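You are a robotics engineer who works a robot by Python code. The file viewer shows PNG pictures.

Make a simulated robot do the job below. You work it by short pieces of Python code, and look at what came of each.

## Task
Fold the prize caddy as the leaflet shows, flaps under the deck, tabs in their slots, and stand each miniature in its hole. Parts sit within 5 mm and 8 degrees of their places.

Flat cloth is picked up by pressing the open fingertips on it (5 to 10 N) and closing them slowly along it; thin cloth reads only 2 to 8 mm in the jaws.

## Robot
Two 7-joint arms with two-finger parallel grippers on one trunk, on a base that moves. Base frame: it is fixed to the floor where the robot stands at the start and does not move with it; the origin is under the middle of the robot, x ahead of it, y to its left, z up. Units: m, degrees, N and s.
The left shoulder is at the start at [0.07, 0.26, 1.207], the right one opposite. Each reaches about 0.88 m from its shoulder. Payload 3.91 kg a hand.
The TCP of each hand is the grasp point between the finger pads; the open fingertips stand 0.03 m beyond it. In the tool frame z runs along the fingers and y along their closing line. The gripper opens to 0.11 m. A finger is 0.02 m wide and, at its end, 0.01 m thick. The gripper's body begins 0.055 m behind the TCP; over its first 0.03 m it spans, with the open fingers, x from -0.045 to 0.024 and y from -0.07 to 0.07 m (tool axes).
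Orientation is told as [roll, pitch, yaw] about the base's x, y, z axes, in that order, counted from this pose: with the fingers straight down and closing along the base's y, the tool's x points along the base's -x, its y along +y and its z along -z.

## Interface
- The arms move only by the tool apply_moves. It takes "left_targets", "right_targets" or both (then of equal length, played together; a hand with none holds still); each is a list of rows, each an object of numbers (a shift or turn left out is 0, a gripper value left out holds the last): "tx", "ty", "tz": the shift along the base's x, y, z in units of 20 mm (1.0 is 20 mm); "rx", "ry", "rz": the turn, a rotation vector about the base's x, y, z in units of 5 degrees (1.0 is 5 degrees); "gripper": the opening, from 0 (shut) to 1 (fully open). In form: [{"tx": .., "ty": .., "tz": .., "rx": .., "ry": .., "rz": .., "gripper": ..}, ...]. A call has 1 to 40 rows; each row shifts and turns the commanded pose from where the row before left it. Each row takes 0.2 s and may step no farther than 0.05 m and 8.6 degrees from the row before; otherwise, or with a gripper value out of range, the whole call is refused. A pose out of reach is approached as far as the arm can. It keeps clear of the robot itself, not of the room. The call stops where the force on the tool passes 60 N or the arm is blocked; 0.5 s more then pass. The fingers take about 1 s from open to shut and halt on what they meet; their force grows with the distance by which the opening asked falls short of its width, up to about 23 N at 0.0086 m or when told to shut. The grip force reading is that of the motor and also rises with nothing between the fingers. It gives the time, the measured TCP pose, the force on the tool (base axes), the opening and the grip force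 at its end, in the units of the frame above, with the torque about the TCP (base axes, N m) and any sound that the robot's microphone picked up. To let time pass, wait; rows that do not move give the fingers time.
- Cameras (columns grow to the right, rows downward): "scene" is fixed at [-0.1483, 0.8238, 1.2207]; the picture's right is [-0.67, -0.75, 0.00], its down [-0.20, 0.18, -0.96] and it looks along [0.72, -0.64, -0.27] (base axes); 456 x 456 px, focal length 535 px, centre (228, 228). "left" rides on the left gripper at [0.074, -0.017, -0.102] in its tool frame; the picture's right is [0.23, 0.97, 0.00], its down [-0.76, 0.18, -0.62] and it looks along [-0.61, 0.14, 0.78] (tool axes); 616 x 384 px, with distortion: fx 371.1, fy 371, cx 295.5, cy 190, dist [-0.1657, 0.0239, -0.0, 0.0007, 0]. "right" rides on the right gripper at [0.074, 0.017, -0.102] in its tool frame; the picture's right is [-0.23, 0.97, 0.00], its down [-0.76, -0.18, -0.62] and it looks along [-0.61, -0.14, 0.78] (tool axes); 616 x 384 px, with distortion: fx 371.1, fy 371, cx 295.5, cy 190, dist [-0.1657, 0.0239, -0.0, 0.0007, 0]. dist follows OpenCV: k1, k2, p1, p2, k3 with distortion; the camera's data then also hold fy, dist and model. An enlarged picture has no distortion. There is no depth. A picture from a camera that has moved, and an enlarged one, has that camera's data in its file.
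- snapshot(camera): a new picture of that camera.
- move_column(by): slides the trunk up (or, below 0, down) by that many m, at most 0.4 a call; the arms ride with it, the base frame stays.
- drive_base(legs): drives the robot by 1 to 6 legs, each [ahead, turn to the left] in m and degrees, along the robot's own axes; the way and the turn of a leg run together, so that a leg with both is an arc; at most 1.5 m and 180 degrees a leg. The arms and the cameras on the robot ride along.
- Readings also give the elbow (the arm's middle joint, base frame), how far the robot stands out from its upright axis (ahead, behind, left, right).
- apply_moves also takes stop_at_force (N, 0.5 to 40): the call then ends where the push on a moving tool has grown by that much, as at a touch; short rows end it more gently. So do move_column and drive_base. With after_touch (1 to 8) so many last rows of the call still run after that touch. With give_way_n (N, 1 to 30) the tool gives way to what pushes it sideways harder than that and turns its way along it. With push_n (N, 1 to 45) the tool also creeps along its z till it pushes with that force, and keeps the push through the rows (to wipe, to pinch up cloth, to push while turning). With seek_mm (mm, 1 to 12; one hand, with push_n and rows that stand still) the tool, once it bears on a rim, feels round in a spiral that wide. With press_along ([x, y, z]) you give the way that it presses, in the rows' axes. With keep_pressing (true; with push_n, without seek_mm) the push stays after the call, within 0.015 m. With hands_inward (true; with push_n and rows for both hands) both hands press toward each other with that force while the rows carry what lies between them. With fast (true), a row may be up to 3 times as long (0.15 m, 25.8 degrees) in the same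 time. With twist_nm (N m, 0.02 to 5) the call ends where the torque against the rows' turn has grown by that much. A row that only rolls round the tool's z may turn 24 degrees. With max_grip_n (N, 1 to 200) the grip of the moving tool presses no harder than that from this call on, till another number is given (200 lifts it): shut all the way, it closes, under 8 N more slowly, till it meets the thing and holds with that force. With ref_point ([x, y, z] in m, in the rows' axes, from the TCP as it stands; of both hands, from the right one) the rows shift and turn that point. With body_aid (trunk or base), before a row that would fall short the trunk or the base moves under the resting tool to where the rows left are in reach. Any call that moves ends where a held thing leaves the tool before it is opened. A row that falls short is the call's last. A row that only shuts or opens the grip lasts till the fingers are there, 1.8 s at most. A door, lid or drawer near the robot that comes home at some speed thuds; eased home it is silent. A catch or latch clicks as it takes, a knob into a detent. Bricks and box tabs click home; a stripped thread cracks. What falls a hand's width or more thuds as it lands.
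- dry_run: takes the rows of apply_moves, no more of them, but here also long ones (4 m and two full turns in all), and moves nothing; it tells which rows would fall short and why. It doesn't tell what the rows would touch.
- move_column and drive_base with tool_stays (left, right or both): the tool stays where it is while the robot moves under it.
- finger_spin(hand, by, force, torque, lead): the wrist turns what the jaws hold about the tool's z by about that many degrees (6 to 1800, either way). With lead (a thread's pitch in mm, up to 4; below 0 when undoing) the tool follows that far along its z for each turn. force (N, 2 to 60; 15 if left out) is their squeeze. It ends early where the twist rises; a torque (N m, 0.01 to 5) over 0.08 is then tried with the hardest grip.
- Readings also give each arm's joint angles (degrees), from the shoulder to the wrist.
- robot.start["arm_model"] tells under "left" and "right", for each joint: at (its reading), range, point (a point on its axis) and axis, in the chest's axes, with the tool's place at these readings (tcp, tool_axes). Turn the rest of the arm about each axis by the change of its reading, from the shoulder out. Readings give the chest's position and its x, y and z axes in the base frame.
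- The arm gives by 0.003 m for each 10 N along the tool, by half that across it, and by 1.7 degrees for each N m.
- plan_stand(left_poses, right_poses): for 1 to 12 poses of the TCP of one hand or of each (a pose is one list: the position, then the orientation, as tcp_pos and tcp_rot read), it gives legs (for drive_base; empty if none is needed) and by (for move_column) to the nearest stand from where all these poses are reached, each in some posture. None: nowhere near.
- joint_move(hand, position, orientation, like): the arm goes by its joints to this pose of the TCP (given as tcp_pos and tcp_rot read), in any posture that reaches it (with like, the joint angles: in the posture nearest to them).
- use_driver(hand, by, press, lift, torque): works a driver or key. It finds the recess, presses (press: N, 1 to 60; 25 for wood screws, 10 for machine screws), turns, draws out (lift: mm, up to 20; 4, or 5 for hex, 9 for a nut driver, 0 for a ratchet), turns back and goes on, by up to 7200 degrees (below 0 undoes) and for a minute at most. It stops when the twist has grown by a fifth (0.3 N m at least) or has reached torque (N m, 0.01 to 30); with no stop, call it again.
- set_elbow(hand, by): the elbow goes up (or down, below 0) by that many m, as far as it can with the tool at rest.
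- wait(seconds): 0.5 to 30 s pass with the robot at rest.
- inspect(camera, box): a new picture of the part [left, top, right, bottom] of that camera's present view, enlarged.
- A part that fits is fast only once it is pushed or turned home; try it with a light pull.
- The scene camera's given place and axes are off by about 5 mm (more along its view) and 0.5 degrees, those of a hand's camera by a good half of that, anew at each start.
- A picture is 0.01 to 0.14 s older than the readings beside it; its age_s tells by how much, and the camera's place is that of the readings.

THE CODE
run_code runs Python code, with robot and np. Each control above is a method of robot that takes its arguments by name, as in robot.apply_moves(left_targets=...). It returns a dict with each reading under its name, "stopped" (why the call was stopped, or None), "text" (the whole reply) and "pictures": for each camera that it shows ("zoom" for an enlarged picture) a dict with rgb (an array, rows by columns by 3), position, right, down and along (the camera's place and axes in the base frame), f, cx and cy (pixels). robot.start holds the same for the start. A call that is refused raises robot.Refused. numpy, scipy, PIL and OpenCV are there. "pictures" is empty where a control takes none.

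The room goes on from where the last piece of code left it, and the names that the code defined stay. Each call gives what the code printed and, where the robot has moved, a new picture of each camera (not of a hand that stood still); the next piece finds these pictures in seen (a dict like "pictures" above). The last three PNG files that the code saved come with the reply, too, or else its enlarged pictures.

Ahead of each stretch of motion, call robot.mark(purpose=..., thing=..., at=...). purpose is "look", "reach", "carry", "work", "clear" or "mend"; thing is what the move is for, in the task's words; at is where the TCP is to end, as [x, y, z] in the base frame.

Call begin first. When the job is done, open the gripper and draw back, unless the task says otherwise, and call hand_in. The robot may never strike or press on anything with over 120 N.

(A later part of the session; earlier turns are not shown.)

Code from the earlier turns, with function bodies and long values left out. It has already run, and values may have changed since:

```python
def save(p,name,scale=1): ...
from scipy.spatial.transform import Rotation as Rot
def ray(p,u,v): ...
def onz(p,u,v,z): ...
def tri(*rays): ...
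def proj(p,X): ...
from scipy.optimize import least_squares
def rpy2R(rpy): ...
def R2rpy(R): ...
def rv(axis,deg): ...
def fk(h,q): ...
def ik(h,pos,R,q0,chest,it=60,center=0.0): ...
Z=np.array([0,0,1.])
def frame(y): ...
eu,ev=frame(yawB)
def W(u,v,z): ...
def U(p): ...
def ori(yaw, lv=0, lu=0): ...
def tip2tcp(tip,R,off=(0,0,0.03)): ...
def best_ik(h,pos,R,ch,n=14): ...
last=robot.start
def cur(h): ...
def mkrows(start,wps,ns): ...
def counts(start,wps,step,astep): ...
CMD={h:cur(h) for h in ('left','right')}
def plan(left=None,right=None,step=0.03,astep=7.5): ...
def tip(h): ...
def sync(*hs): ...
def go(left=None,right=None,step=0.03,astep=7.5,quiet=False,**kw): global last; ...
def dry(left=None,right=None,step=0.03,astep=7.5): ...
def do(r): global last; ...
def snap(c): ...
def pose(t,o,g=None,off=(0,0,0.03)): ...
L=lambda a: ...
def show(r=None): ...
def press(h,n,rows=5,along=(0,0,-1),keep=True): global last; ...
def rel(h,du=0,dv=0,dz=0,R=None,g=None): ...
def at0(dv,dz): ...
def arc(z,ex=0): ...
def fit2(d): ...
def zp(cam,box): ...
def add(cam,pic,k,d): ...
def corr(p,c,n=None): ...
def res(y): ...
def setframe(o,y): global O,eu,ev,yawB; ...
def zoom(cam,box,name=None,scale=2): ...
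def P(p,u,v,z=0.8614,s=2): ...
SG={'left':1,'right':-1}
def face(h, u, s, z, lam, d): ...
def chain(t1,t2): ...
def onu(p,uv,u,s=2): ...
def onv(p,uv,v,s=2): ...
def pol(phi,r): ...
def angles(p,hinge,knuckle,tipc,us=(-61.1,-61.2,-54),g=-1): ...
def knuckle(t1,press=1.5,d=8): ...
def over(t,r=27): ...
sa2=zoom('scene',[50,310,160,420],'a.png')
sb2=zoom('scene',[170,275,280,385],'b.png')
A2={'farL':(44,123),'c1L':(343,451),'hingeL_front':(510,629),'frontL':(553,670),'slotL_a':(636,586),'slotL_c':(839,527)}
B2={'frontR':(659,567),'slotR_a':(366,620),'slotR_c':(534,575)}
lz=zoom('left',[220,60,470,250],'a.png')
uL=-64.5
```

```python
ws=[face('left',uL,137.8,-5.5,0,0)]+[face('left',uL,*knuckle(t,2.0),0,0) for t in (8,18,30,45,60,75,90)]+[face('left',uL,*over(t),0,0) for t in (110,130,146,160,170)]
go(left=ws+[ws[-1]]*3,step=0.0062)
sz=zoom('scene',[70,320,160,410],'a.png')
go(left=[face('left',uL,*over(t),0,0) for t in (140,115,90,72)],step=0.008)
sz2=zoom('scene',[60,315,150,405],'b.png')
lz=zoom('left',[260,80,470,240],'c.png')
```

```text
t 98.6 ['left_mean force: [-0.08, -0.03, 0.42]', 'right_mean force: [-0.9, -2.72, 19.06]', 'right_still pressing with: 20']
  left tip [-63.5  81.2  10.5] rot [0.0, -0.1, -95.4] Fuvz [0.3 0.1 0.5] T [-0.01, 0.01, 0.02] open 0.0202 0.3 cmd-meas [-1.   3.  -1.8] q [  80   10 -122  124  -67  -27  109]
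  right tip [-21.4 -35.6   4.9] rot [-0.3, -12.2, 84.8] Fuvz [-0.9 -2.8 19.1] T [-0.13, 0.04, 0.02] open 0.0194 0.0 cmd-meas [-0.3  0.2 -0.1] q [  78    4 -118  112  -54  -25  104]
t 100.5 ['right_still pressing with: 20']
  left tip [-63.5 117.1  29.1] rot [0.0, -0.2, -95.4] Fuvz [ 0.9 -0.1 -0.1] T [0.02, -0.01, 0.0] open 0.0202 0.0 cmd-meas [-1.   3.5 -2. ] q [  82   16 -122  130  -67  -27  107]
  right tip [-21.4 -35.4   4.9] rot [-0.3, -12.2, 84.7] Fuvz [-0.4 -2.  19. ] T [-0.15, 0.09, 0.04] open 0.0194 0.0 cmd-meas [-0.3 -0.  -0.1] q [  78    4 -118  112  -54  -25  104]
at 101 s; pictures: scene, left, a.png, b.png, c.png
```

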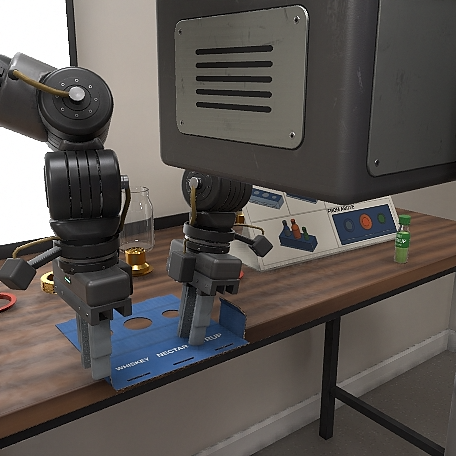

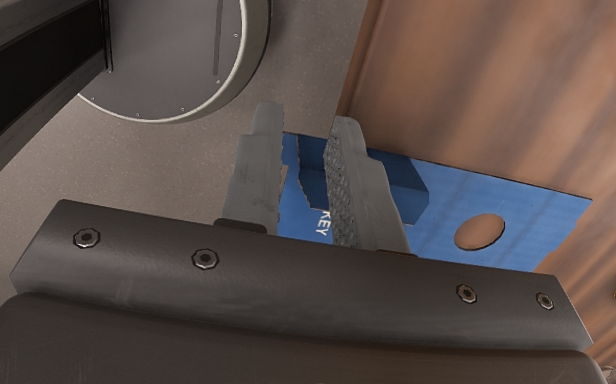

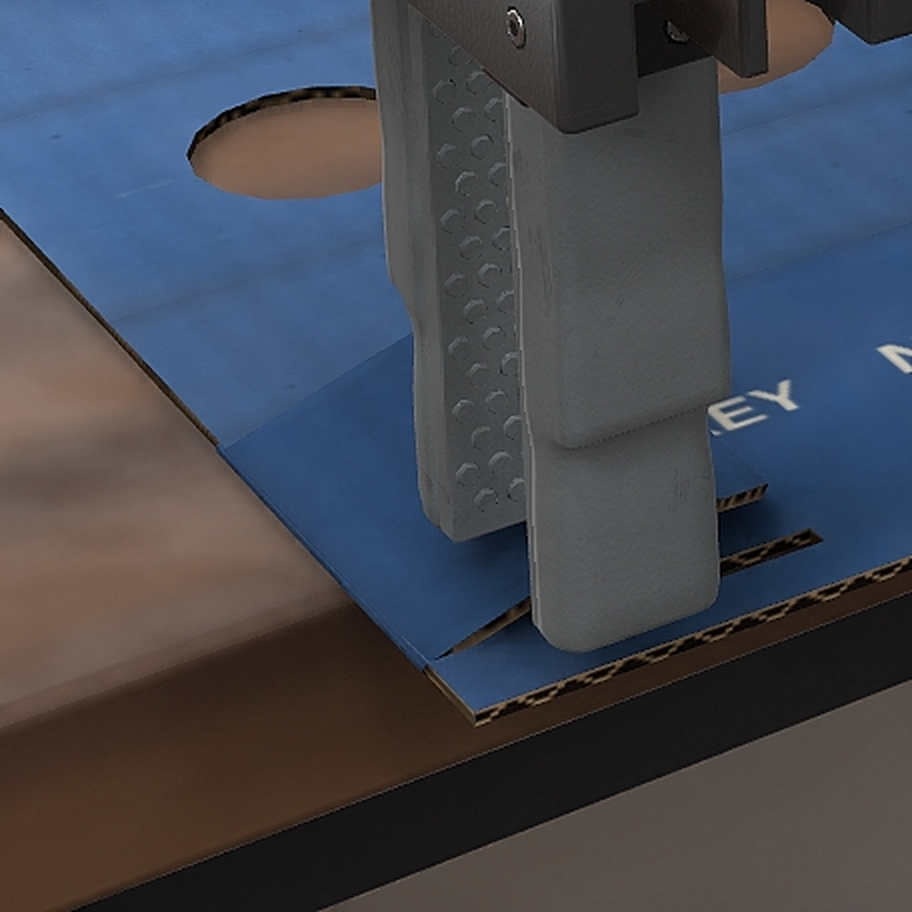

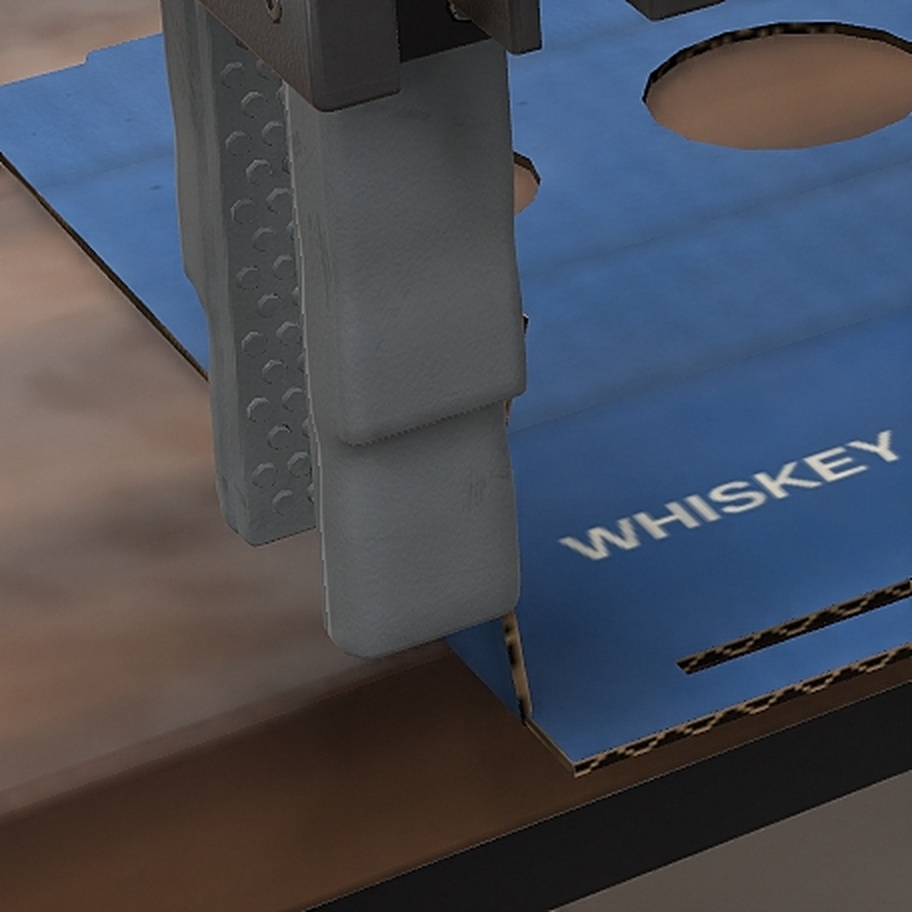

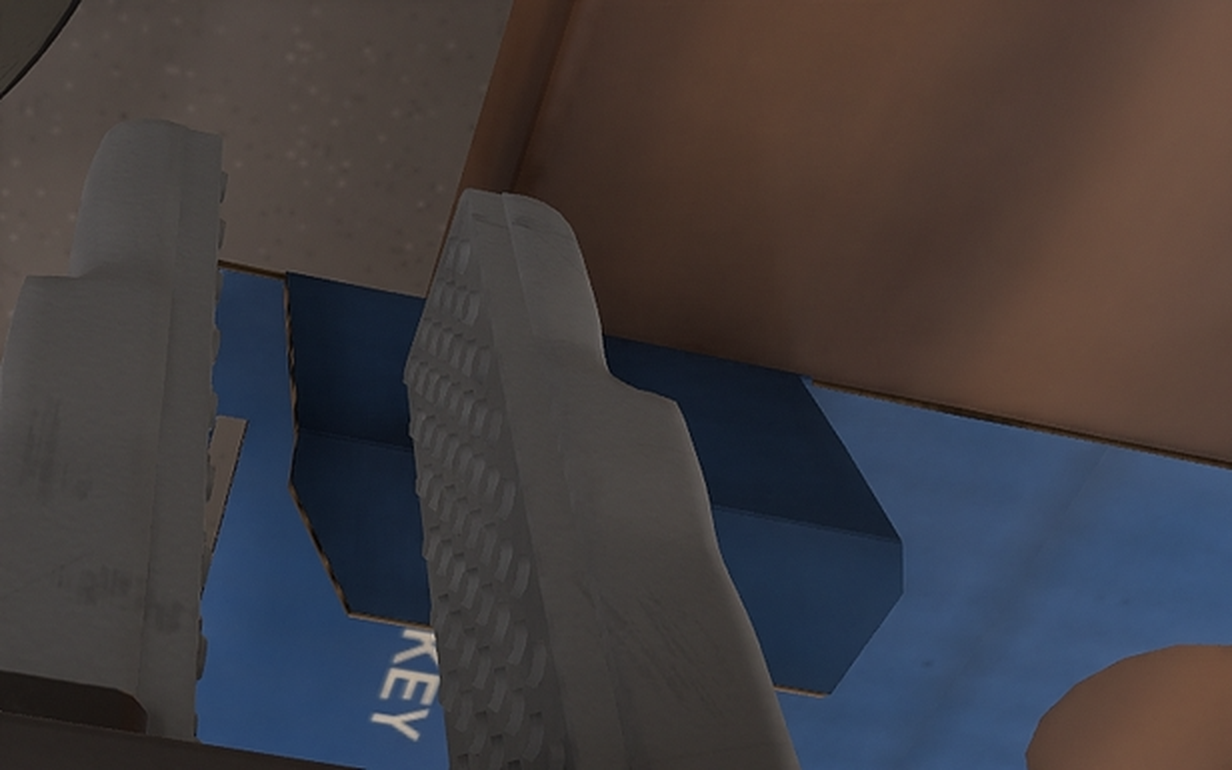

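```python
def edge(h,u,s,z,lam=0):
    # outer bottom edge of the fingertips at (u, s outward, z)
    g=SG[h]; return pose((u,g*s,z),(-90*g,g*lam),off=(0.01,0,0.03))
CMD['left']=(CMD['left'][0]+(eu*1-ev*2+Z*1)/1000,CMD['left'][1])
robot.mark(purpose='reach',thing='left flap of the caddy',at=L(edge('left',-31,101,54)[0]))
go(left=[edge('left',-52,128,50),edge('left',-40,118,57),edge('left',-31,101,55)],step=0.02)
sz=zoom('scene',[70,315,150,395],'b.png')
```

```text
t 101.9 ['right_still pressing with: 20']
  left tip [-30.2  89.8  56.9] rot [-0.1, -0.1, -95.5] Fuvz [0.7 0.9 0.1] T [0.01, 0.01, -0.01] open 0.0202 0.1 cmd-meas [-0.9  1.1 -1.9] q [  87   13 -118  126  -67  -19  106]
  right tip [-21.3 -35.3   4.9] rot [-0.3, -12.2, 84.7] Fuvz [ 0.1 -2.7 20. ] T [-0.17, 0.08, 0.02] open 0.0194 0.0 cmd-meas [-0.4 -0.1 -0.1] q [  78    4 -118  111  -54  -25  104]
at 102 s; pictures: scene, left, b.png
```

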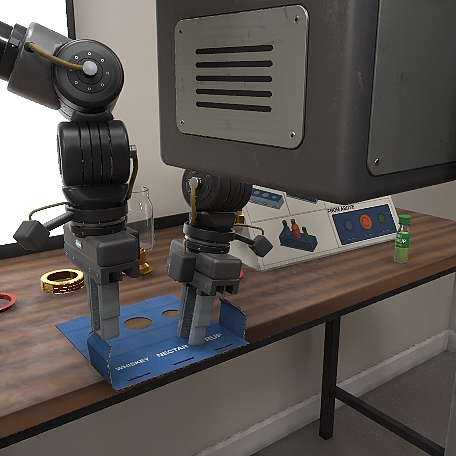

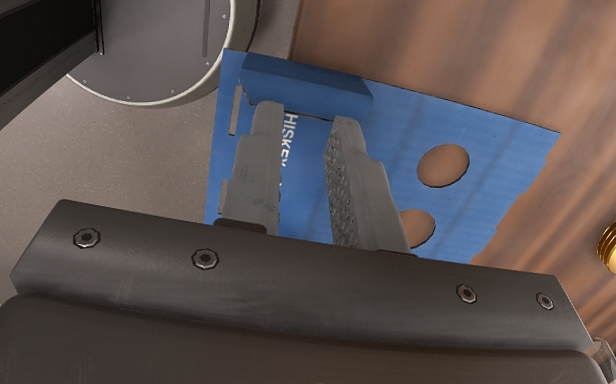

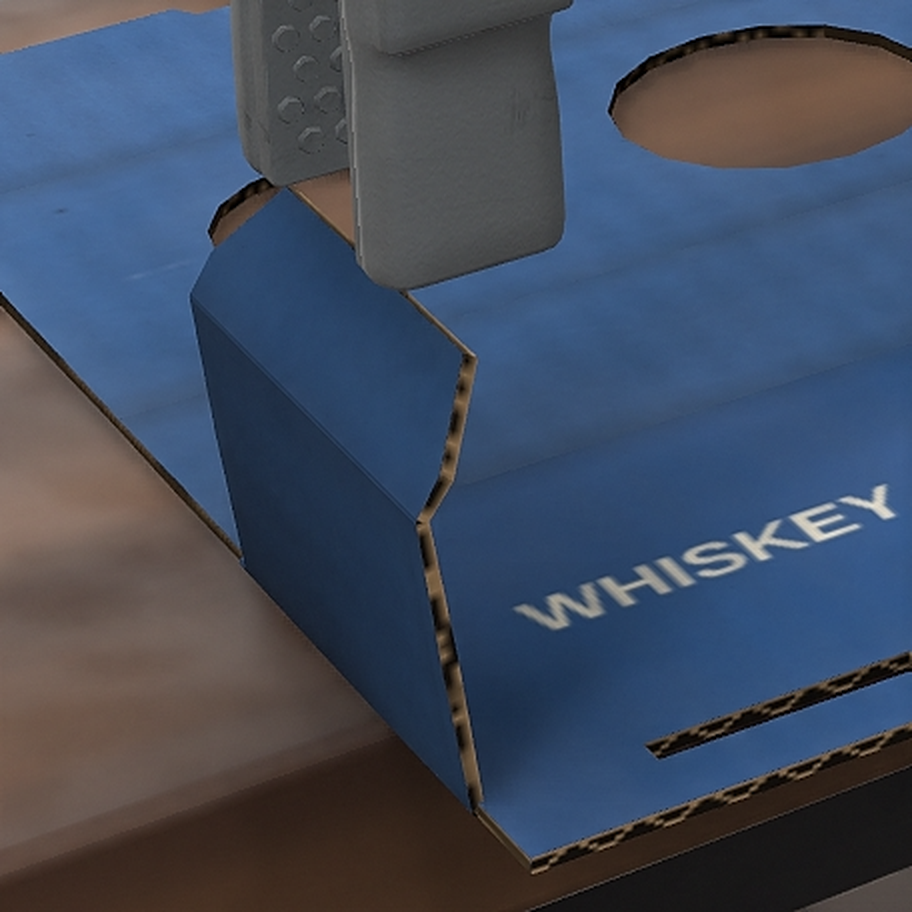

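```python
angles(sz,(476,809),(423,523),(469,357),g=1)
def flap_pt(ab,t1=90,r=13.0):
    a,b=np.radians(t1),np.radians(ab);ks,kz=100.3+34.5*np.cos(a),1+34.5*np.sin(a)
    if ab<=180: return ks+16.3*np.cos(b)+np.sin(b)+(16.3-r),kz+16.3*np.sin(b)-np.cos(b)
    return ks+r*np.cos(b)+np.sin(b),kz+r*np.sin(b)-np.cos(b)
print([np.round(flap_pt(*a),1) for a in ((125,85),(145,88),(165,90),(180,90),(200,92),(220,92),(240,90))])
robot.mark(purpose='work',thing='left flap of the caddy (fold it in)',at=L(edge('left',-31,*flap_pt(240))[0]))
ws=[edge('left',-31,*flap_pt(*a,r=12)) for a in ((125,85),(145,88),(165,90),(180,91),(200,93),(220,93))]
go(left=ws,step=0.004)
sz=zoom('scene',[80,320,160,400],'b.png')
```

```text
[-61.1  99.9   1.6] [-61.2 103.7  36.4] [-54.   94.6  49.4] l 35.0 15.9 wall 83.8 flap abs 125.0 rel 41.2
[array([98.1, 49.3]), array([92. , 45.6]), array([88.1, 40.7]), array([87.3, 36.5]), array([86.5, 32. ]), array([88.5, 27.9]), array([92.9, 24.7])]
t 104.5 ['right_still pressing with: 20']
  left tip [-32.5  79.3  29.5] rot [0.0, -0.1, -95.5] Fuvz [-1.1 -0.2  1.6] T [0.02, 0.07, -0.01] open 0.0202 0.0 cmd-meas [ 1.5 -0.7 -1. ] q [  83   11 -119  122  -66  -21  104]
  right tip [-21.4 -35.1   4.9] rot [-0.2, -12.4, 84.7] Fuvz [ 0.2 -1.8 19.2] T [-0.1, 0.05, -0.01] open 0.0194 0.0 cmd-meas [-0.4 -0.2 -0.1] q [  78    4 -118  111  -54  -25  104]
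at 105 s; pictures: scene, left, b.png
```

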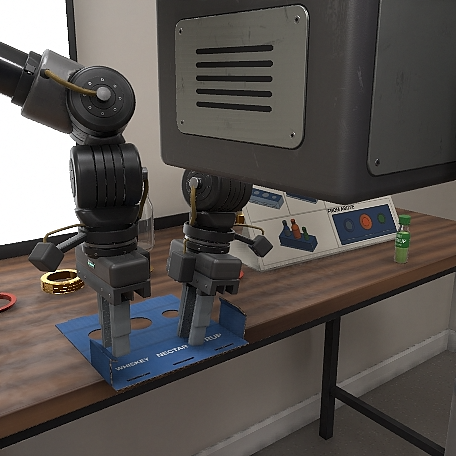

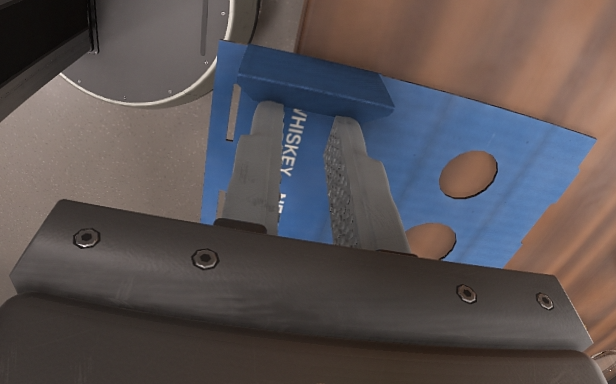

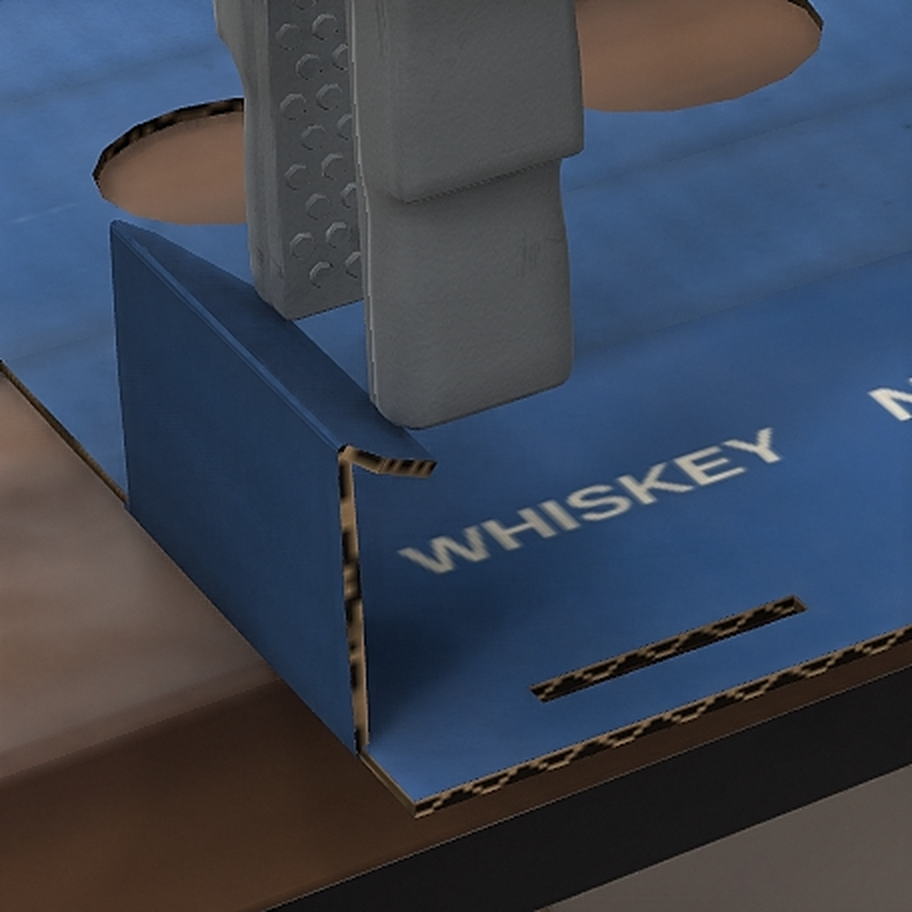

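```python
angles(sz,(363,748),(346,453),(433,468),g=1)
go(left=[edge('left',-31,91.3,25.3),edge('left',-31,94,23)],step=0.003)
sz=zoom('scene',[80,320,160,400],'b.png')
```

```text
[-61.1  99.8   2. ] [-61.2  99.6  36.6] [-54.   87.1  27.3] l 34.6 15.6 wall 90.3 flap abs 216.6 rel 126.3
t 105.6 ['right_still pressing with: 20']
  left tip [-31.7  83.7  25.1] rot [0.0, -0.1, -95.4] Fuvz [-0.   0.4 -0.1] T [0.01, -0.01, 0.02] open 0.0202 0.1 cmd-meas [ 0.8  0.2 -2.1] q [  83   12 -120  121  -66  -22  103]
  right tip [-21.4 -35.    4.9] rot [-0.2, -12.4, 84.7] Fuvz [-0.3 -1.2 18.2] T [-0.1, 0.07, 0.03] open 0.0194 0.0 cmd-meas [-0.4 -0.3 -0.1] q [  78    4 -118  111  -54  -25  104]
at 106 s; pictures: scene, left, b.png
```

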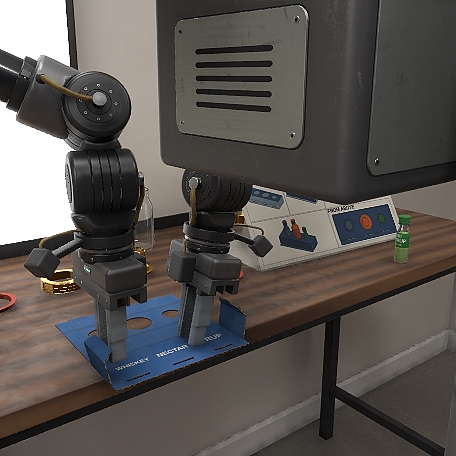

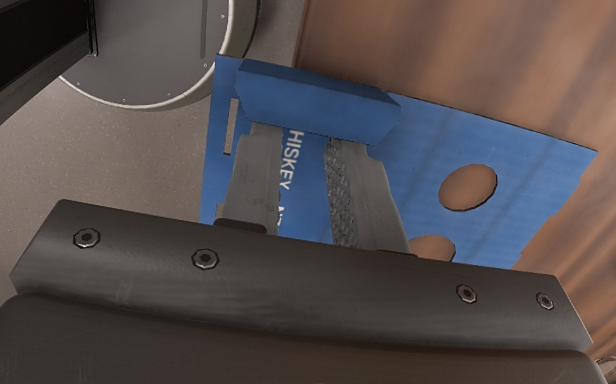

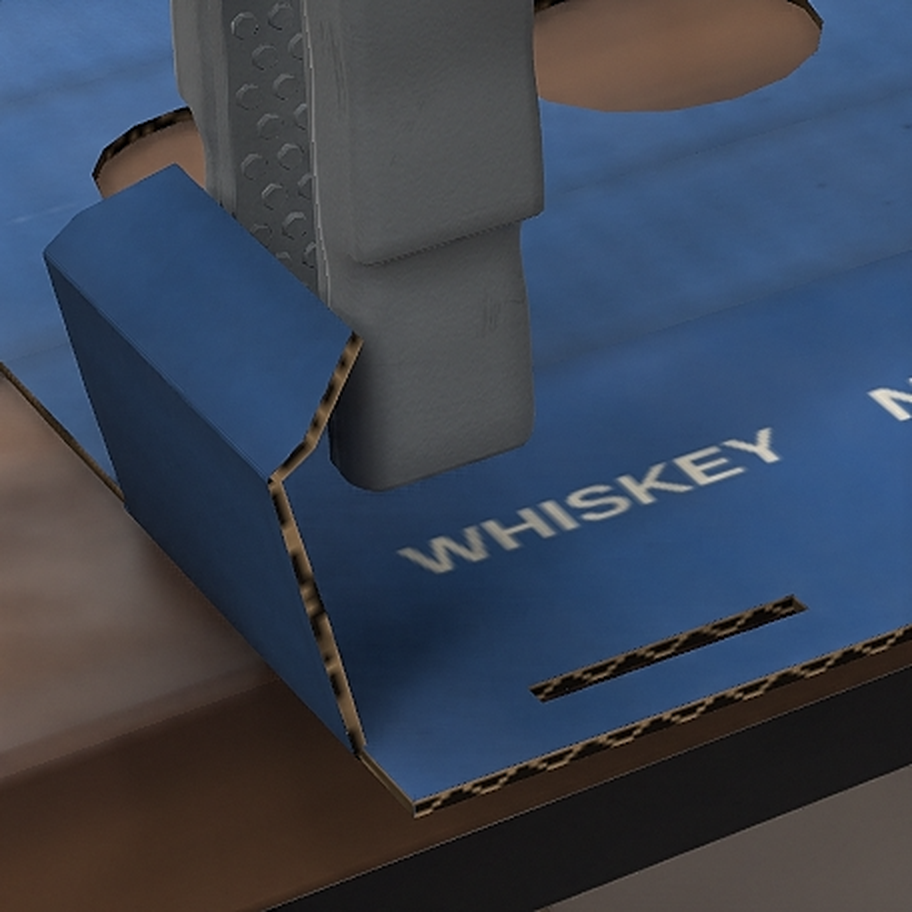

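```python
angles(sz,(358,748),(274,483),(357,335),g=1)
ch=(np.array(last['chest position']),-2.2)
def chk(h,seq,ch=ch,q=None):
    q=np.array(last[h+'_joint angles']) if q is None else q
    for t,o in seq:
        p,R=pose(t,o);q,e,el,mg=ik(h,p,R,q,ch,center=0.3);print(' ',h,t,o,np.round(q),round(e,4),el,round(mg))
for yw in (0,-180):
    chk('left',[((-31,95,50),((yw-90)/2,0,0)),((-25,95,25),(yw,0,0)),((-34,30,2),(yw,0,0)),((26,30,2),(yw,0,0)),((26,30,5),(yw,0,-28)),((26,30,10),(yw,0,-55)),((-50,30,30),(yw,0,-55)),((30,60,50),(-90,0,0))])
for yw in (0,180):
    chk('right',[((-31,-95,50),((yw+90)/2,0,0)),((-25,-95,25),(yw,0,0)),((150,-75,2),(yw,0,0)),((90,-75,92),(yw,0,0)),((15,-75,42),(yw,0,0))])
```

```text
[-61.1 100.3   2.2] [-61.2 107.6  35.8] [-54.   94.7  45.3] l 34.4 16.0 wall 77.7 flap abs 143.6 rel 65.9
  left (-31, 95, 50) (-45.0, 0, 0) [  86.   14. -118.  125.  -68.  -20.  150.] 0.0 [0.4991 0.734  1.2938] 16
  left (-25, 95, 25) (0, 0, 0) [  74.   18. -107.  120.  -79.  -24.  172.] 0.0894 [0.4827 0.7555 1.231 ] 0
  left (-34, 30, 2) (0, 0, 0) [  67.    8. -101.  112.  -84.  -27.  172.] 0.1009 [0.4732 0.693  1.1854] 0
  left (26, 30, 2) (0, 0, 0) [ 69.   9. -99. 100. -81. -23. 172.] 0.0319 [0.4786 0.6989 1.199 ] 0
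  left (26, 30, 5) (0, 0, -28) [  69.   -0. -116.  115.  -84.  -56.  172.] 0.1929 [0.4726 0.6393 1.1902] 0
  left (26, 30, 10) (0, 0, -55) [  54.   12. -118.  116.  -33. -105.  147.] 0.0 [0.4208 0.727  1.1027] 10
  left (-50, 30, 30) (0, 0, -55) [  42.   14. -113.  125.  -39. -115.  145.] 0.0335 [0.3664 0.7364 1.0485] 0
  left (30, 60, 50) (-90, 0, 0) [  14.   -0.  -34.  114.   12. -115.  -70.] 0.0731 [0.2409 0.6593 0.9762] 0
  left (-31, 95, 50) (-135.0, 0, 0) [  86.   14. -119.  125.  -67.  -20.   60.] 0.0 [0.4997 0.7323 1.297 ] 17
  left (-25, 95, 25) (-180, 0, 0) [  82.   15. -118.  121.  -67.  -22.   10.] 0.0 [0.4951 0.738  1.2707] 17
  left (-34, 30, 2) (-180, 0, 0) [  78.    4. -118.  113.  -68.  -22.   15.] 0.0 [0.4937 0.6675 1.2469] 16
  left (26, 30, 2) (-180, 0, 0) [  79.    6. -115.  103.  -67.  -16.    2.] 0.0 [0.4954 0.6801 1.2527] 17
  left (26, 30, 5) (-180, 0, -28) [  80.   -7. -130.  116.  -76.  -50.   38.] 0.0 [0.4848 0.5982 1.2496] 8
  left (26, 30, 10) (-180, 0, -55) [  69.  -23. -147.  108.  -84.  -46.  109.] 0.2893 [0.4279 0.5084 1.1891] 0
  left (-50, 30, 30) (-180, 0, -55) [  62.  -23. -147.  119.  -84.  -18.  131.] 0.4421 [0.4079 0.5091 1.153 ] 0
  left (30, 60, 50) (-90, 0, 0) [  87.   10. -116.  111.  -66.  -12.   96.] 0.0 [0.5025 0.7083 1.3024] 18
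  right (-31, -95, 50) (45.0, 0, 0) [  85.    3. -116.  120.  -70.  -17.  164.] 0.0 [0.4819 0.1591 1.2896] 8
  right (-25, -95, 25) (0, 0, 0) [  71.    7. -103.  115.  -84.  -23.  172.] 0.157 [0.4625 0.1337 1.212 ] 0
  right (150, -75, 2) (0, 0, 0) [ 73.   4. -98.  71. -76. -13. 160.] 0.0 [0.4662 0.1513 1.22  ] 8
  right (90, -75, 92) (0, 0, 0) [ 80.   8. -95.  97. -84. -10. 172.] 0.057 [0.4782 0.1302 1.2743] 0
  right (15, -75, 42) (0, 0, 0) [ 73.   6. -97. 107. -84. -20. 172.] 0.1167 [0.4662 0.1395 1.2218] 0
  right (-31, -95, 50) (135.0, 0, 0) [  86.    2. -118.  120.  -67.  -17.   74.] 0.0 [0.483  0.1641 1.2993] 17
  right (-25, -95, 25) (180, 0, 0) [  82.    3. -118.  116.  -67.  -19.   25.] 0.0 [0.4793 0.1573 1.2724] 17
  right (150, -75, 2) (180, 0, 0) [  79.    3. -111.   74.  -67.   -5.  -14.] 0.0 [0.4755 0.1594 1.253 ] 17
  right (90, -75, 92) (180, 0, 0) [  93.    4. -114.  100.  -66.   -1.    8.] 0.0 [0.4845 0.1478 1.3448] 18
  right (15, -75, 42) (180, 0, 0) [  86.    2. -116.  109.  -67.  -13.   19.] 0.0 [0.4825 0.1619 1.294 ] 17
at 106 s; pictures: none, as the robot has not moved
```

```python
def drylong(h,seq):
    ws=[pose(*s) for s in seq]; rows=mkrows(CMD[h],ws,[1]*len(ws)); print(h,robot.dry_run(**{h+'_targets':rows})['text'])
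drylong('left',[((-31,75,55),(-90,0,0)),((-25,100,55),(-180,0,0)),((-25,97,25),(-180,0,0)),((-25,97,55),(-180,0,0)),((-34,30,2),(-180,0,0)),((-14,30,2),(-180,0,0)),((26,30,10),(-180,0,-55)),((-50,30,30),(-180,0,-55)),((-40,60,80),(-135,0,-25)),((20,60,60),(-90,0,0)),((30,60,10),(-90,0,0))])
drylong('right',[((-25,-40,60),(90,-8,0)),((-25,-100,55),(180,0,0)),((-25,-97,25),(180,0,0)),((-25,-97,55),(180,0,0)),((155,-75,30),(180,0,0)),((155,-75,2),(180,0,0)),((90,-75,92),(180,0,0)),((150,-75,92),(180,0,0)),((70,-75,92),(180,0,0)),((15,-75,42),(180,0,0))])
```

```text
left left hand would fall short: row 7, 8, 9 (row 7: joint 2, 3, 5 at its end (1 is at the shoulder); short by 0.003 m and 18.0 degrees; another posture of the arm reaches the last pose; with body_aid the robot looks for a place from which the rows are in reach)
right every row is in reach
at 106 s; pictures: scene
```

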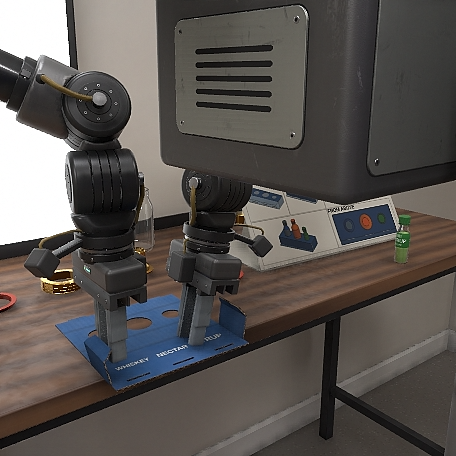

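```python
def ik2(h,pos,R,q0,chest,ez=None):
    cp,cyaw=chest;Rc=rv(Z,cyaw);p=Rc.T@(np.array(pos)-cp);Rt=Rc.T@R
    def f(q):
        x_,Rx,P_,A_=fk(h,q)
        return np.r_[p-x_,0.3*Rot.from_matrix(Rt@Rx.T).as_rotvec(),(q[2]-ez)*0.003]
    s=least_squares(f,np.array(q0,float),method='lm');return s.x,np.sqrt(2*s.cost),Rc@fk(h,s.x)[2][3]+cp
for t,o in (((26,30,2),(-180,0,0)),((26,30,5),(-180,0,-20)),((26,30,8),(-180,0,-35)),((26,30,10),(-180,0,-45)),((26,30,10),(-180,0,-55))):
    print(t,o);p,R=pose(t,o);q=[20,5,-20,105,-30,-100,-90]
    for q3 in (-20,-40,-60,-80,-90,-100,-110,-120,-130):
        q,e,el=ik2('left',p,R,q,ch,q3);print('   ',np.round(q),round(e,4),el)
```

```text
(26, 30, 2) (-180, 0, 0)
    [   6.  -12.  -20.  106.  -19. -117. -145.] 0.0 [0.1889 0.5949 0.9733]
    [  12.   -0.  -40.  106.   17. -117. -159.] 0.0 [0.228  0.6569 0.9725]
    [  23.    7.  -60.  104.   50. -120. -172.] 0.0 [0.2866 0.6943 0.9935]
    [  35.    9.  -80.  101.   78. -127. -181.] 0.0 [0.3492 0.7068 1.0313]
    [  42.    9.  -90.   99.   91. -132. -184.] 0.0 [0.3782 0.7051 1.0547]
    [  48.    8. -100.   97.  102. -137. -186.] 0.0 [0.4044 0.6984 1.0801]
    [  54.    7. -110.   95.  112. -143. -186.] 0.0 [0.427  0.6868 1.1066]
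    [  60.    4. -120.   93.  121. -149. -185.] 0.0 [0.4454 0.6703 1.1334]
    [  65.    0. -130.   91.  130. -155. -183.] 0.0 [0.459  0.649  1.1594]
(26, 30, 5) (-180, 0, -20)
    [   0.   -7.  -20.  115.  -55. -104. -112.] 0.0 [0.155 0.625 0.963]
    [   6.    6.  -40.  117.  -19. -102. -125.] 0.0 [0.1886 0.6993 0.963 ]
    [  15.   14.  -60.  117.   16. -102. -138.] 0.0 [0.241  0.7419 0.9801]
    [  27.   16.  -80.  115.   47. -104. -149.] 0.0 [0.3015 0.7543 1.0082]
    [  33.   16.  -90.  115.   62. -105. -154.] 0.0 [0.3326 0.7506 1.0261]
    [  40.   15. -100.  113.   76. -107. -158.] 0.0 [0.3632 0.7409 1.0467]
    [  46.   12. -110.  112.   89. -110. -161.] 0.0 [0.3921 0.7254 1.0702]
    [  53.    9. -120.  111.  102. -114. -163.] 0.0 [0.418  0.7045 1.0961]
    [  59.    5. -130.  109.  113. -118. -163.] 0.0 [0.4392 0.6781 1.1235]
(26, 30, 8) (-180, 0, -35)
    [   2.   -8.  -20.  114. -109. -106.  -60.] 0.0 [0.1677 0.618  0.9654]
    [  10.    7.  -40.  117.  -79. -100.  -65.] 0.0 [0.2135 0.7049 0.9683]
    [ 19.  17. -60. 119. -46. -96. -76.] 0.0 [0.2639 0.765  0.993 ]
    [ 30.  22. -80. 120. -14. -95. -88.] 0.0 [0.3129 0.7919 1.0252]
    [ 35.  23. -90. 120.   2. -95. -94.] 0.0 [0.3369 0.7942 1.0419]
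    [  41.   22. -100.  120.   17.  -95. -101.] 0.0 [0.3607 0.7896 1.0587]
    [  46.   20. -110.  119.   33.  -95. -107.] 0.0 [0.3841 0.7777 1.0756]
    [  51.   17. -120.  119.   49.  -96. -113.] 0.0 [0.4065 0.758  1.0931]
    [  56.   12. -130.  118.   66.  -98. -119.] 0.0 [0.427  0.7301 1.1113]
(26, 30, 10) (-180, 0, -45)
    [  -0.  -12.  -20.  111. -135. -119.  -37.] 0.0 [0.1509 0.5946 0.9688]
    [   8.    2.  -40.  113. -114. -111.  -33.] 0.0 [0.2037 0.6724 0.9657]
    [  20.   12.  -60.  115.  -89. -105.  -35.] 0.0 [0.2688 0.7305 0.9886]
    [  32.   18.  -80.  118.  -61. -100.  -42.] 0.0 [0.3299 0.7642 1.0275]
    [ 38.  19. -90. 118. -46. -99. -47.] 0.0 [0.357  0.7716 1.0494]
    [  44.   20. -100.  119.  -31.  -98.  -52.] 0.0 [0.3818 0.7725 1.0716]
    [  50.   19. -110.  119.  -16.  -98.  -58.] 0.0 [0.4046 0.7667 1.0936]
    [  56.   17. -120.  119.    0.  -98.  -64.] 0.0 [0.4251 0.7539 1.115 ]
    [  60.   13. -130.  119.   17.  -98.  -70.] 0.0 [0.443  0.7333 1.1352]
(26, 30, 10) (-180, 0, -55)
    [  -4.  -14.  -20.  105. -150. -136.  -25.] 0.0 [0.1272 0.5831 0.9708]
    [   4.   -1.  -40.  107. -131. -128.  -18.] 0.0 [0.1761 0.6544 0.9619]
    [  16.    8.  -60.  110. -110. -120.  -15.] 0.0 [0.2429 0.7062 0.9767]
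    [  29.   14.  -80.  112.  -87. -113.  -17.] 0.0 [0.3123 0.735  1.0106]
    [  35.   15.  -90.  113.  -74. -110.  -20.] 0.0 [0.3447 0.7412 1.0325]
    [  42.   15. -100.  114.  -60. -108.  -24.] 0.0 [0.3745 0.7417 1.0565]
    [  49.   14. -110.  115.  -46. -106.  -28.] 0.0 [0.4012 0.7364 1.0816]
    [  55.   12. -120.  116.  -30. -105.  -33.] 0.0 [0.4244 0.7246 1.1068]
    [  60.    9. -130.  116.  -14. -105.  -39.] 0.0 [0.4435 0.7059 1.1312]
at 106 s; pictures: none, as the robot has not moved
```

```python
for dg in (60,85):
  for lv,lu in ((0,-33),(15,-38),(20,-45)):
    print(dg,lv,lu)
    seq=[((-31,75,55),(-90,0,0)),((-25,100,55),(-180,0,0)),((-34,15,2),(-180,0,0)),((-34+dg,15,2),(-180,0,0)),((-34+dg,15,8),(-180,lv*.7,lu/2)),((-34+dg,15,12),(-180,lv,lu)),((-115+dg,40,25),(-180,lv,lu)),((-125+dg,70,60),(-150,lv,lu/2)),((-40+dg,60,60),(-90,0,0)),((-31+dg,60,10),(-90,0,0))]
    drylong('left',seq); chk('left',seq[3:8],q=np.array([79,6,-115,103,-67,-16,2.]))
save(np.zeros((8,8,3),np.uint8),'a.png')
```

```text
60 0 -33
left left hand would fall short: row 5, 6, 7, 8 (row 5: the arm would meet the other arm; short by 0.002 m and 4.0 degrees; another posture of the arm reaches the last pose; with body_aid the robot looks for a place from which the rows are in reach)
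  left (26, 15, 2) (-180, 0, 0) [  79.    4. -115.  101.  -67.  -15.    3.] 0.0 [0.4949 0.6649 1.2524] 17
  left (26, 15, 8) (-180, 0.0, -16.5) [  80.   -1. -121.  111.  -70.  -36.   20.] 0.0 [0.4929 0.6359 1.2552] 14
  left (26, 15, 12) (-180, 0, -33) [  81.  -16. -136.  116.  -81.  -51.   51.] 0.0 [0.4699 0.5458 1.2569] 3
  left (-55, 40, 25) (-180, 0, -33) [  78.  -23. -147.  131.  -84.  -47.   99.] 0.1478 [0.4474 0.5076 1.2397] 0
  left (-65, 70, 60) (-150, 0, -16.5) [  90.  -12. -133.  139.  -75.  -41.   88.] 0.0 [0.4865 0.569  1.314 ] 5
60 15 -38
left left hand would fall short: row 9, 10 (row 9: joint 5, 6 at its end (1 is at the shoulder); short by 0.055 m and 37.0 degrees; another posture of the arm reaches the last pose; with body_aid the robot looks for a place from which the rows are in reach)
  left (26, 15, 2) (-180, 0, 0) [  79.    4. -115.  101.  -67.  -15.    3.] 0.0 [0.4949 0.6649 1.2524] 17
  left (26, 15, 8) (-180, 10.5, -19.0) [  71.   13. -111.  116.  -65.  -47.    2.] 0.0 [0.479  0.7238 1.2051] 19
  left (26, 15, 12) (-180, 15, -38) [  62.   22. -120.  122.  -12.  -76.  -51.] 0.0 [0.4423 0.7868 1.1554] 22
  left (-55, 40, 25) (-180, 15, -38) [ 43.  26. -99. 134. -57. -91. -27.] 0.0 [0.369  0.8124 1.076 ] 10
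  left (-65, 70, 60) (-150, 15, -19.0) [  20.   31.  -82.  142.   54.  -99. -122.] 0.0 [0.251  0.8462 1.0178] 2
60 20 -45
left left hand would fall short: row 6, 7, 9, 10 (row 6: joint 3 at its end (1 is at the shoulder); short by 0.003 m and 6.0 degrees; another posture of the arm reaches the last pose; with body_aid the robot looks for a place from which the rows are in reach)
  left (26, 15, 2) (-180, 0, 0) [  79.    4. -115.  101.  -67.  -15.    3.] 0.0 [0.4949 0.6649 1.2524] 17
  left (26, 15, 8) (-180, 14.0, -22.5) [  65.   18. -105.  118.  -63.  -54.   -9.] 0.0 [0.4588 0.7587 1.1719] 21
  left (26, 15, 12) (-180, 20, -45) [  77.  -17. -147.  120.  -78.  -84.   63.] 0.057 [0.4618 0.5404 1.2351] 0
  left (-55, 40, 25) (-180, 20, -45) [  56.   15. -122.  132.  -69. -100.    6.] 0.0 [0.4263 0.7474 1.1146] 12
  left (-65, 70, 60) (-150, 20, -22.5) [  74.   22. -121.  143.  -61.  -66.   39.] 0.0 [0.4715 0.7863 1.2198] 1
85 0 -33
left left hand would fall short: row 6, 7 (row 6: the arm would meet the other arm; short by 0.008 m and 18.0 degrees; another posture of the arm reaches the last pose; with body_aid the robot looks for a place from which the rows are in reach)
  left (51, 15, 2) (-180, 0, 0) [  79.    4. -114.   96.  -67.  -13.   -2.] 0.0 [0.4952 0.6659 1.2536] 17
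  left (51, 15, 8) (-180, 0.0, -16.5) [  79.    1. -118.  107.  -69.  -34.   13.] 0.0 [0.494  0.65   1.2528] 15
  left (51, 15, 12) (-180, 0, -33) [  80.  -10. -131.  112.  -78.  -51.   39.] 0.0 [0.4808 0.5798 1.2533] 6
  left (-30, 40, 25) (-180, 0, -33) [  81.  -23. -147.  128.  -84.  -49.   85.] 0.0733 [0.4521 0.5074 1.2576] 0
  left (-40, 70, 60) (-150, 0, -16.5) [  90.   -6. -130.  135.  -73.  -39.   77.] 0.0 [0.4968 0.6077 1.3173] 9
85 15 -38
left left hand would fall short: row 9, 10 (row 9: joint 6 at its end (1 is at the shoulder); short by 0.058 m and 40.0 degrees; another posture of the arm reaches the last pose; with body_aid the robot looks for a place from which the rows are in reach)
  left (51, 15, 2) (-180, 0, 0) [  79.    4. -114.   96.  -67.  -13.   -2.] 0.0 [0.4952 0.6659 1.2536] 17
  left (51, 15, 8) (-180, 10.5, -19.0) [  70.   14. -107.  112.  -64.  -45.   -5.] 0.0 [0.4763 0.7353 1.2018] 20
  left (51, 15, 12) (-180, 15, -38) [  50.   28. -102.  119.  -12.  -73.  -69.] 0.0 [0.393  0.8223 1.1063] 25
  left (-30, 40, 25) (-180, 15, -38) [  49.   25. -102.  132.  -57.  -86.  -23.] 0.0 [0.3953 0.8053 1.0995] 12
  left (-40, 70, 60) (-150, 15, -19.0) [  15.   26.  -70.  139.   56. -102. -134.] 0.0 [0.2312 0.8214 0.9994] 5
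85 20 -45
left left hand would fall short: row 9, 10 (row 9: joint 6 at its end (1 is at the shoulder); short by 0.047 m and 33.0 degrees; another posture of the arm reaches the last pose; with body_aid the robot looks for a place from which the rows are in reach)
  left (51, 15, 2) (-180, 0, 0) [  79.    4. -114.   96.  -67.  -13.   -2.] 0.0 [0.4952 0.6659 1.2536] 17
  left (51, 15, 8) (-180, 14.0, -22.5) [  64.   19. -101.  114.  -61.  -52.  -16.] 0.0 [0.4549 0.7682 1.1687] 23
  left (51, 15, 12) (-180, 20, -45) [  35.   30.  -99.  118.   36.  -62. -124.] 0.0 [0.3212 0.8403 1.052 ] 26
  left (-30, 40, 25) (-180, 20, -45) [   5.   30.  -79.  130.   55.  -56. -166.] 0.0 [0.1644 0.8437 0.995 ] 6
  left (-40, 70, 60) (-150, 20, -22.5) [   5.   22.  -60.  140.   63.  -97. -153.] 0.0 [0.1757 0.8016 0.9797] 4
at 106 s; pictures: scene, a.png
```

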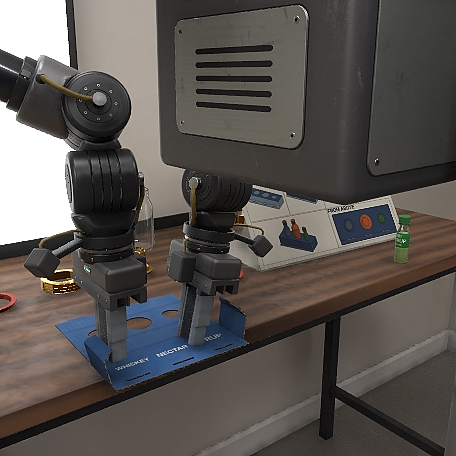

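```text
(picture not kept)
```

```python
def pitched(a,du=0,dv=0,dz=0,base=None):
    p,R=base if base is not None else pose((-31,102,22),(-90,0,0));M=rv(ev,a);c=W(0,0,1)
    return (c+M@(p-c)+(eu*du+ev*dv+Z*dz)/1000,M@R)
ws=[pitched(0),pitched(30,dz=2),pitched(58,dz=3),pitched(0,83,19)]
print(robot.dry_run(left_targets=mkrows(CMD['left'],ws,[1]*4))['text'])
sync('right')
robot.mark(purpose='reach',thing='left end wall of the caddy',at=L(pitched(0)[0]))
wl=[pose((-31,73,25),(-90,0)),pose((-31,72,23),(-90,0),0.72),pose((-31,72,22),(-90,0),0.72),pose((-31,102,22),(-90,0),0.72)]
wr=[pose((-21,-37,28),(90,-11)),pose((-15,-55,68),(105,-8)),pose((5,-95,76),(135,-4)),pose((40,-135,72),(180,0))]
go(left=wl,right=wr,step=0.02,astep=8)
lz=zoom('left',[100,40,500,270],'a.png')
sz=zoom('scene',[60,300,170,410],'b.png')
```

```text
every row is in reach
t 109.5 []
  left tip [-30.9 103.1  22.5] rot [-0.2, -0.1, -95.4] Fuvz [ 0.5 -0.1  0.8] T [0.01, 0.02, -0.03] open 0.079 0.1 cmd-meas [-0.2 -1.2 -0.5] q [  83   15 -121  122  -65  -23  101]
  right tip [  40.1 -135.9   63.9] rot [-0.1, 0.4, 174.1] Fuvz [0.7 0.2 0.4] T [0.0, -0.01, 0.03] open 0.0194 0.1 cmd-meas [0.1 1.  8.1] q [  94    9 -124  116  -57  -10   16]
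at 110 s; pictures: scene, right, left, a.png, b.png
```

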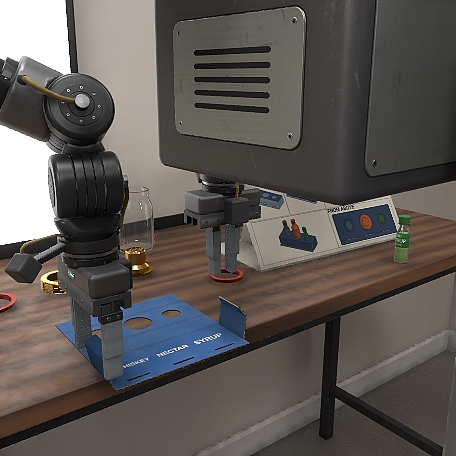

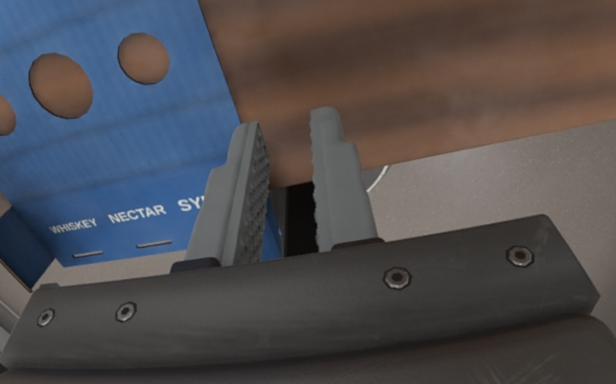

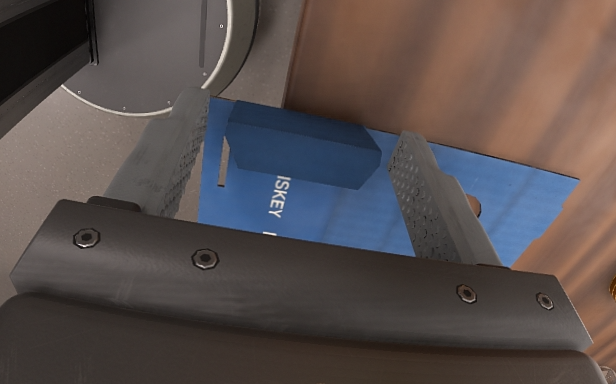

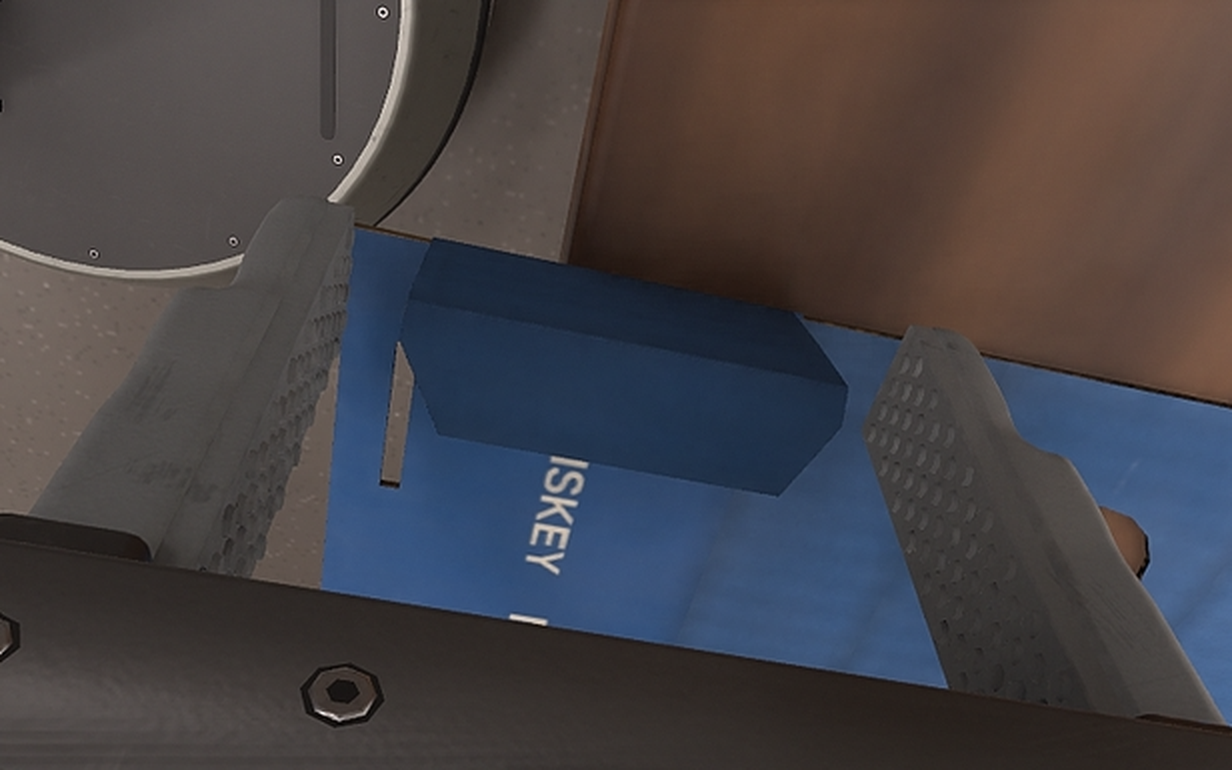

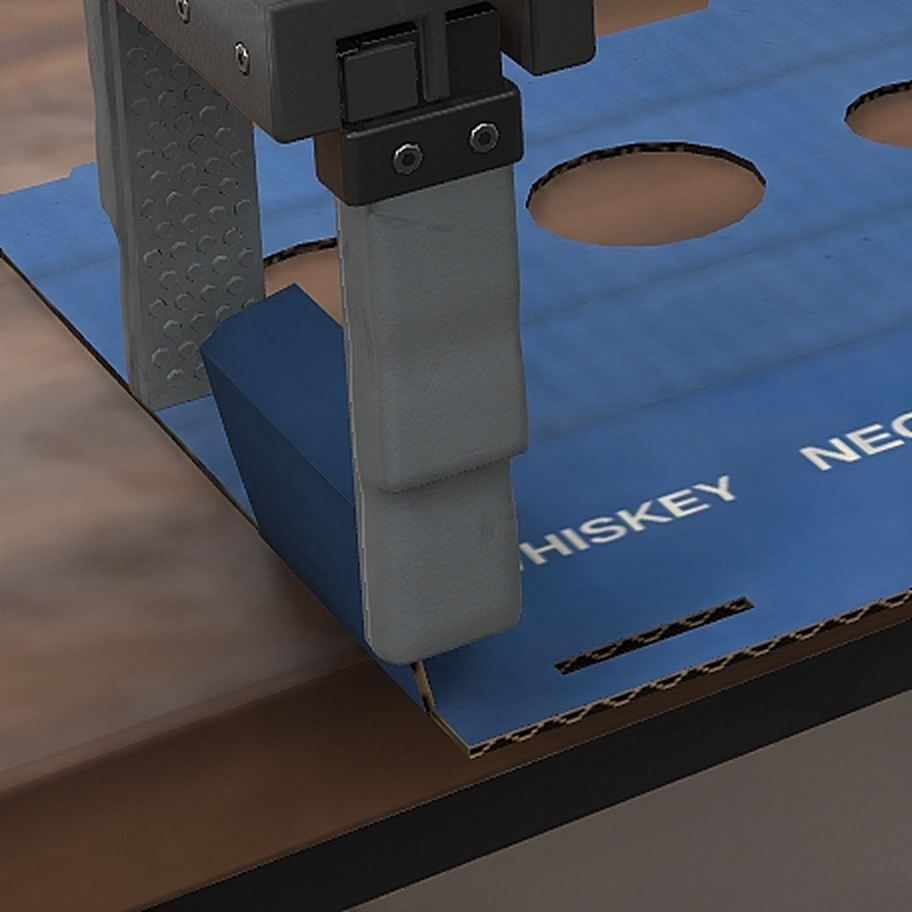

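```python
sync('right')
angles(sz,(259,530),(201,350),(294,284),us=(-0.5,-0.5,-7.8),g=1)
print(U(tri(ray(sz,201/2,350/2),ray(lz,848/2,387/2))[0]),U(tri(ray(sz,294/2,284/2),ray(lz,780/2,496/2))[0]),U(P(lz,795,312)),U(P(lz,434,238)))
sz4=zoom('scene',[200,270,280,350],'b.png')
```

```text
[ -0.5 100.9   2.9] [ -0.5 107.8  35.8] [-7.8 95.2 46.2] l 33.6 16.3 wall 78.2 flap abs 140.5 rel 62.3
[ -0.7 107.1  36.3] [-7.6 94.5 46.6] [-0.2 98.6  1.9] [-60.5  98.3   1.9]
at 110 s; pictures: b.png
```

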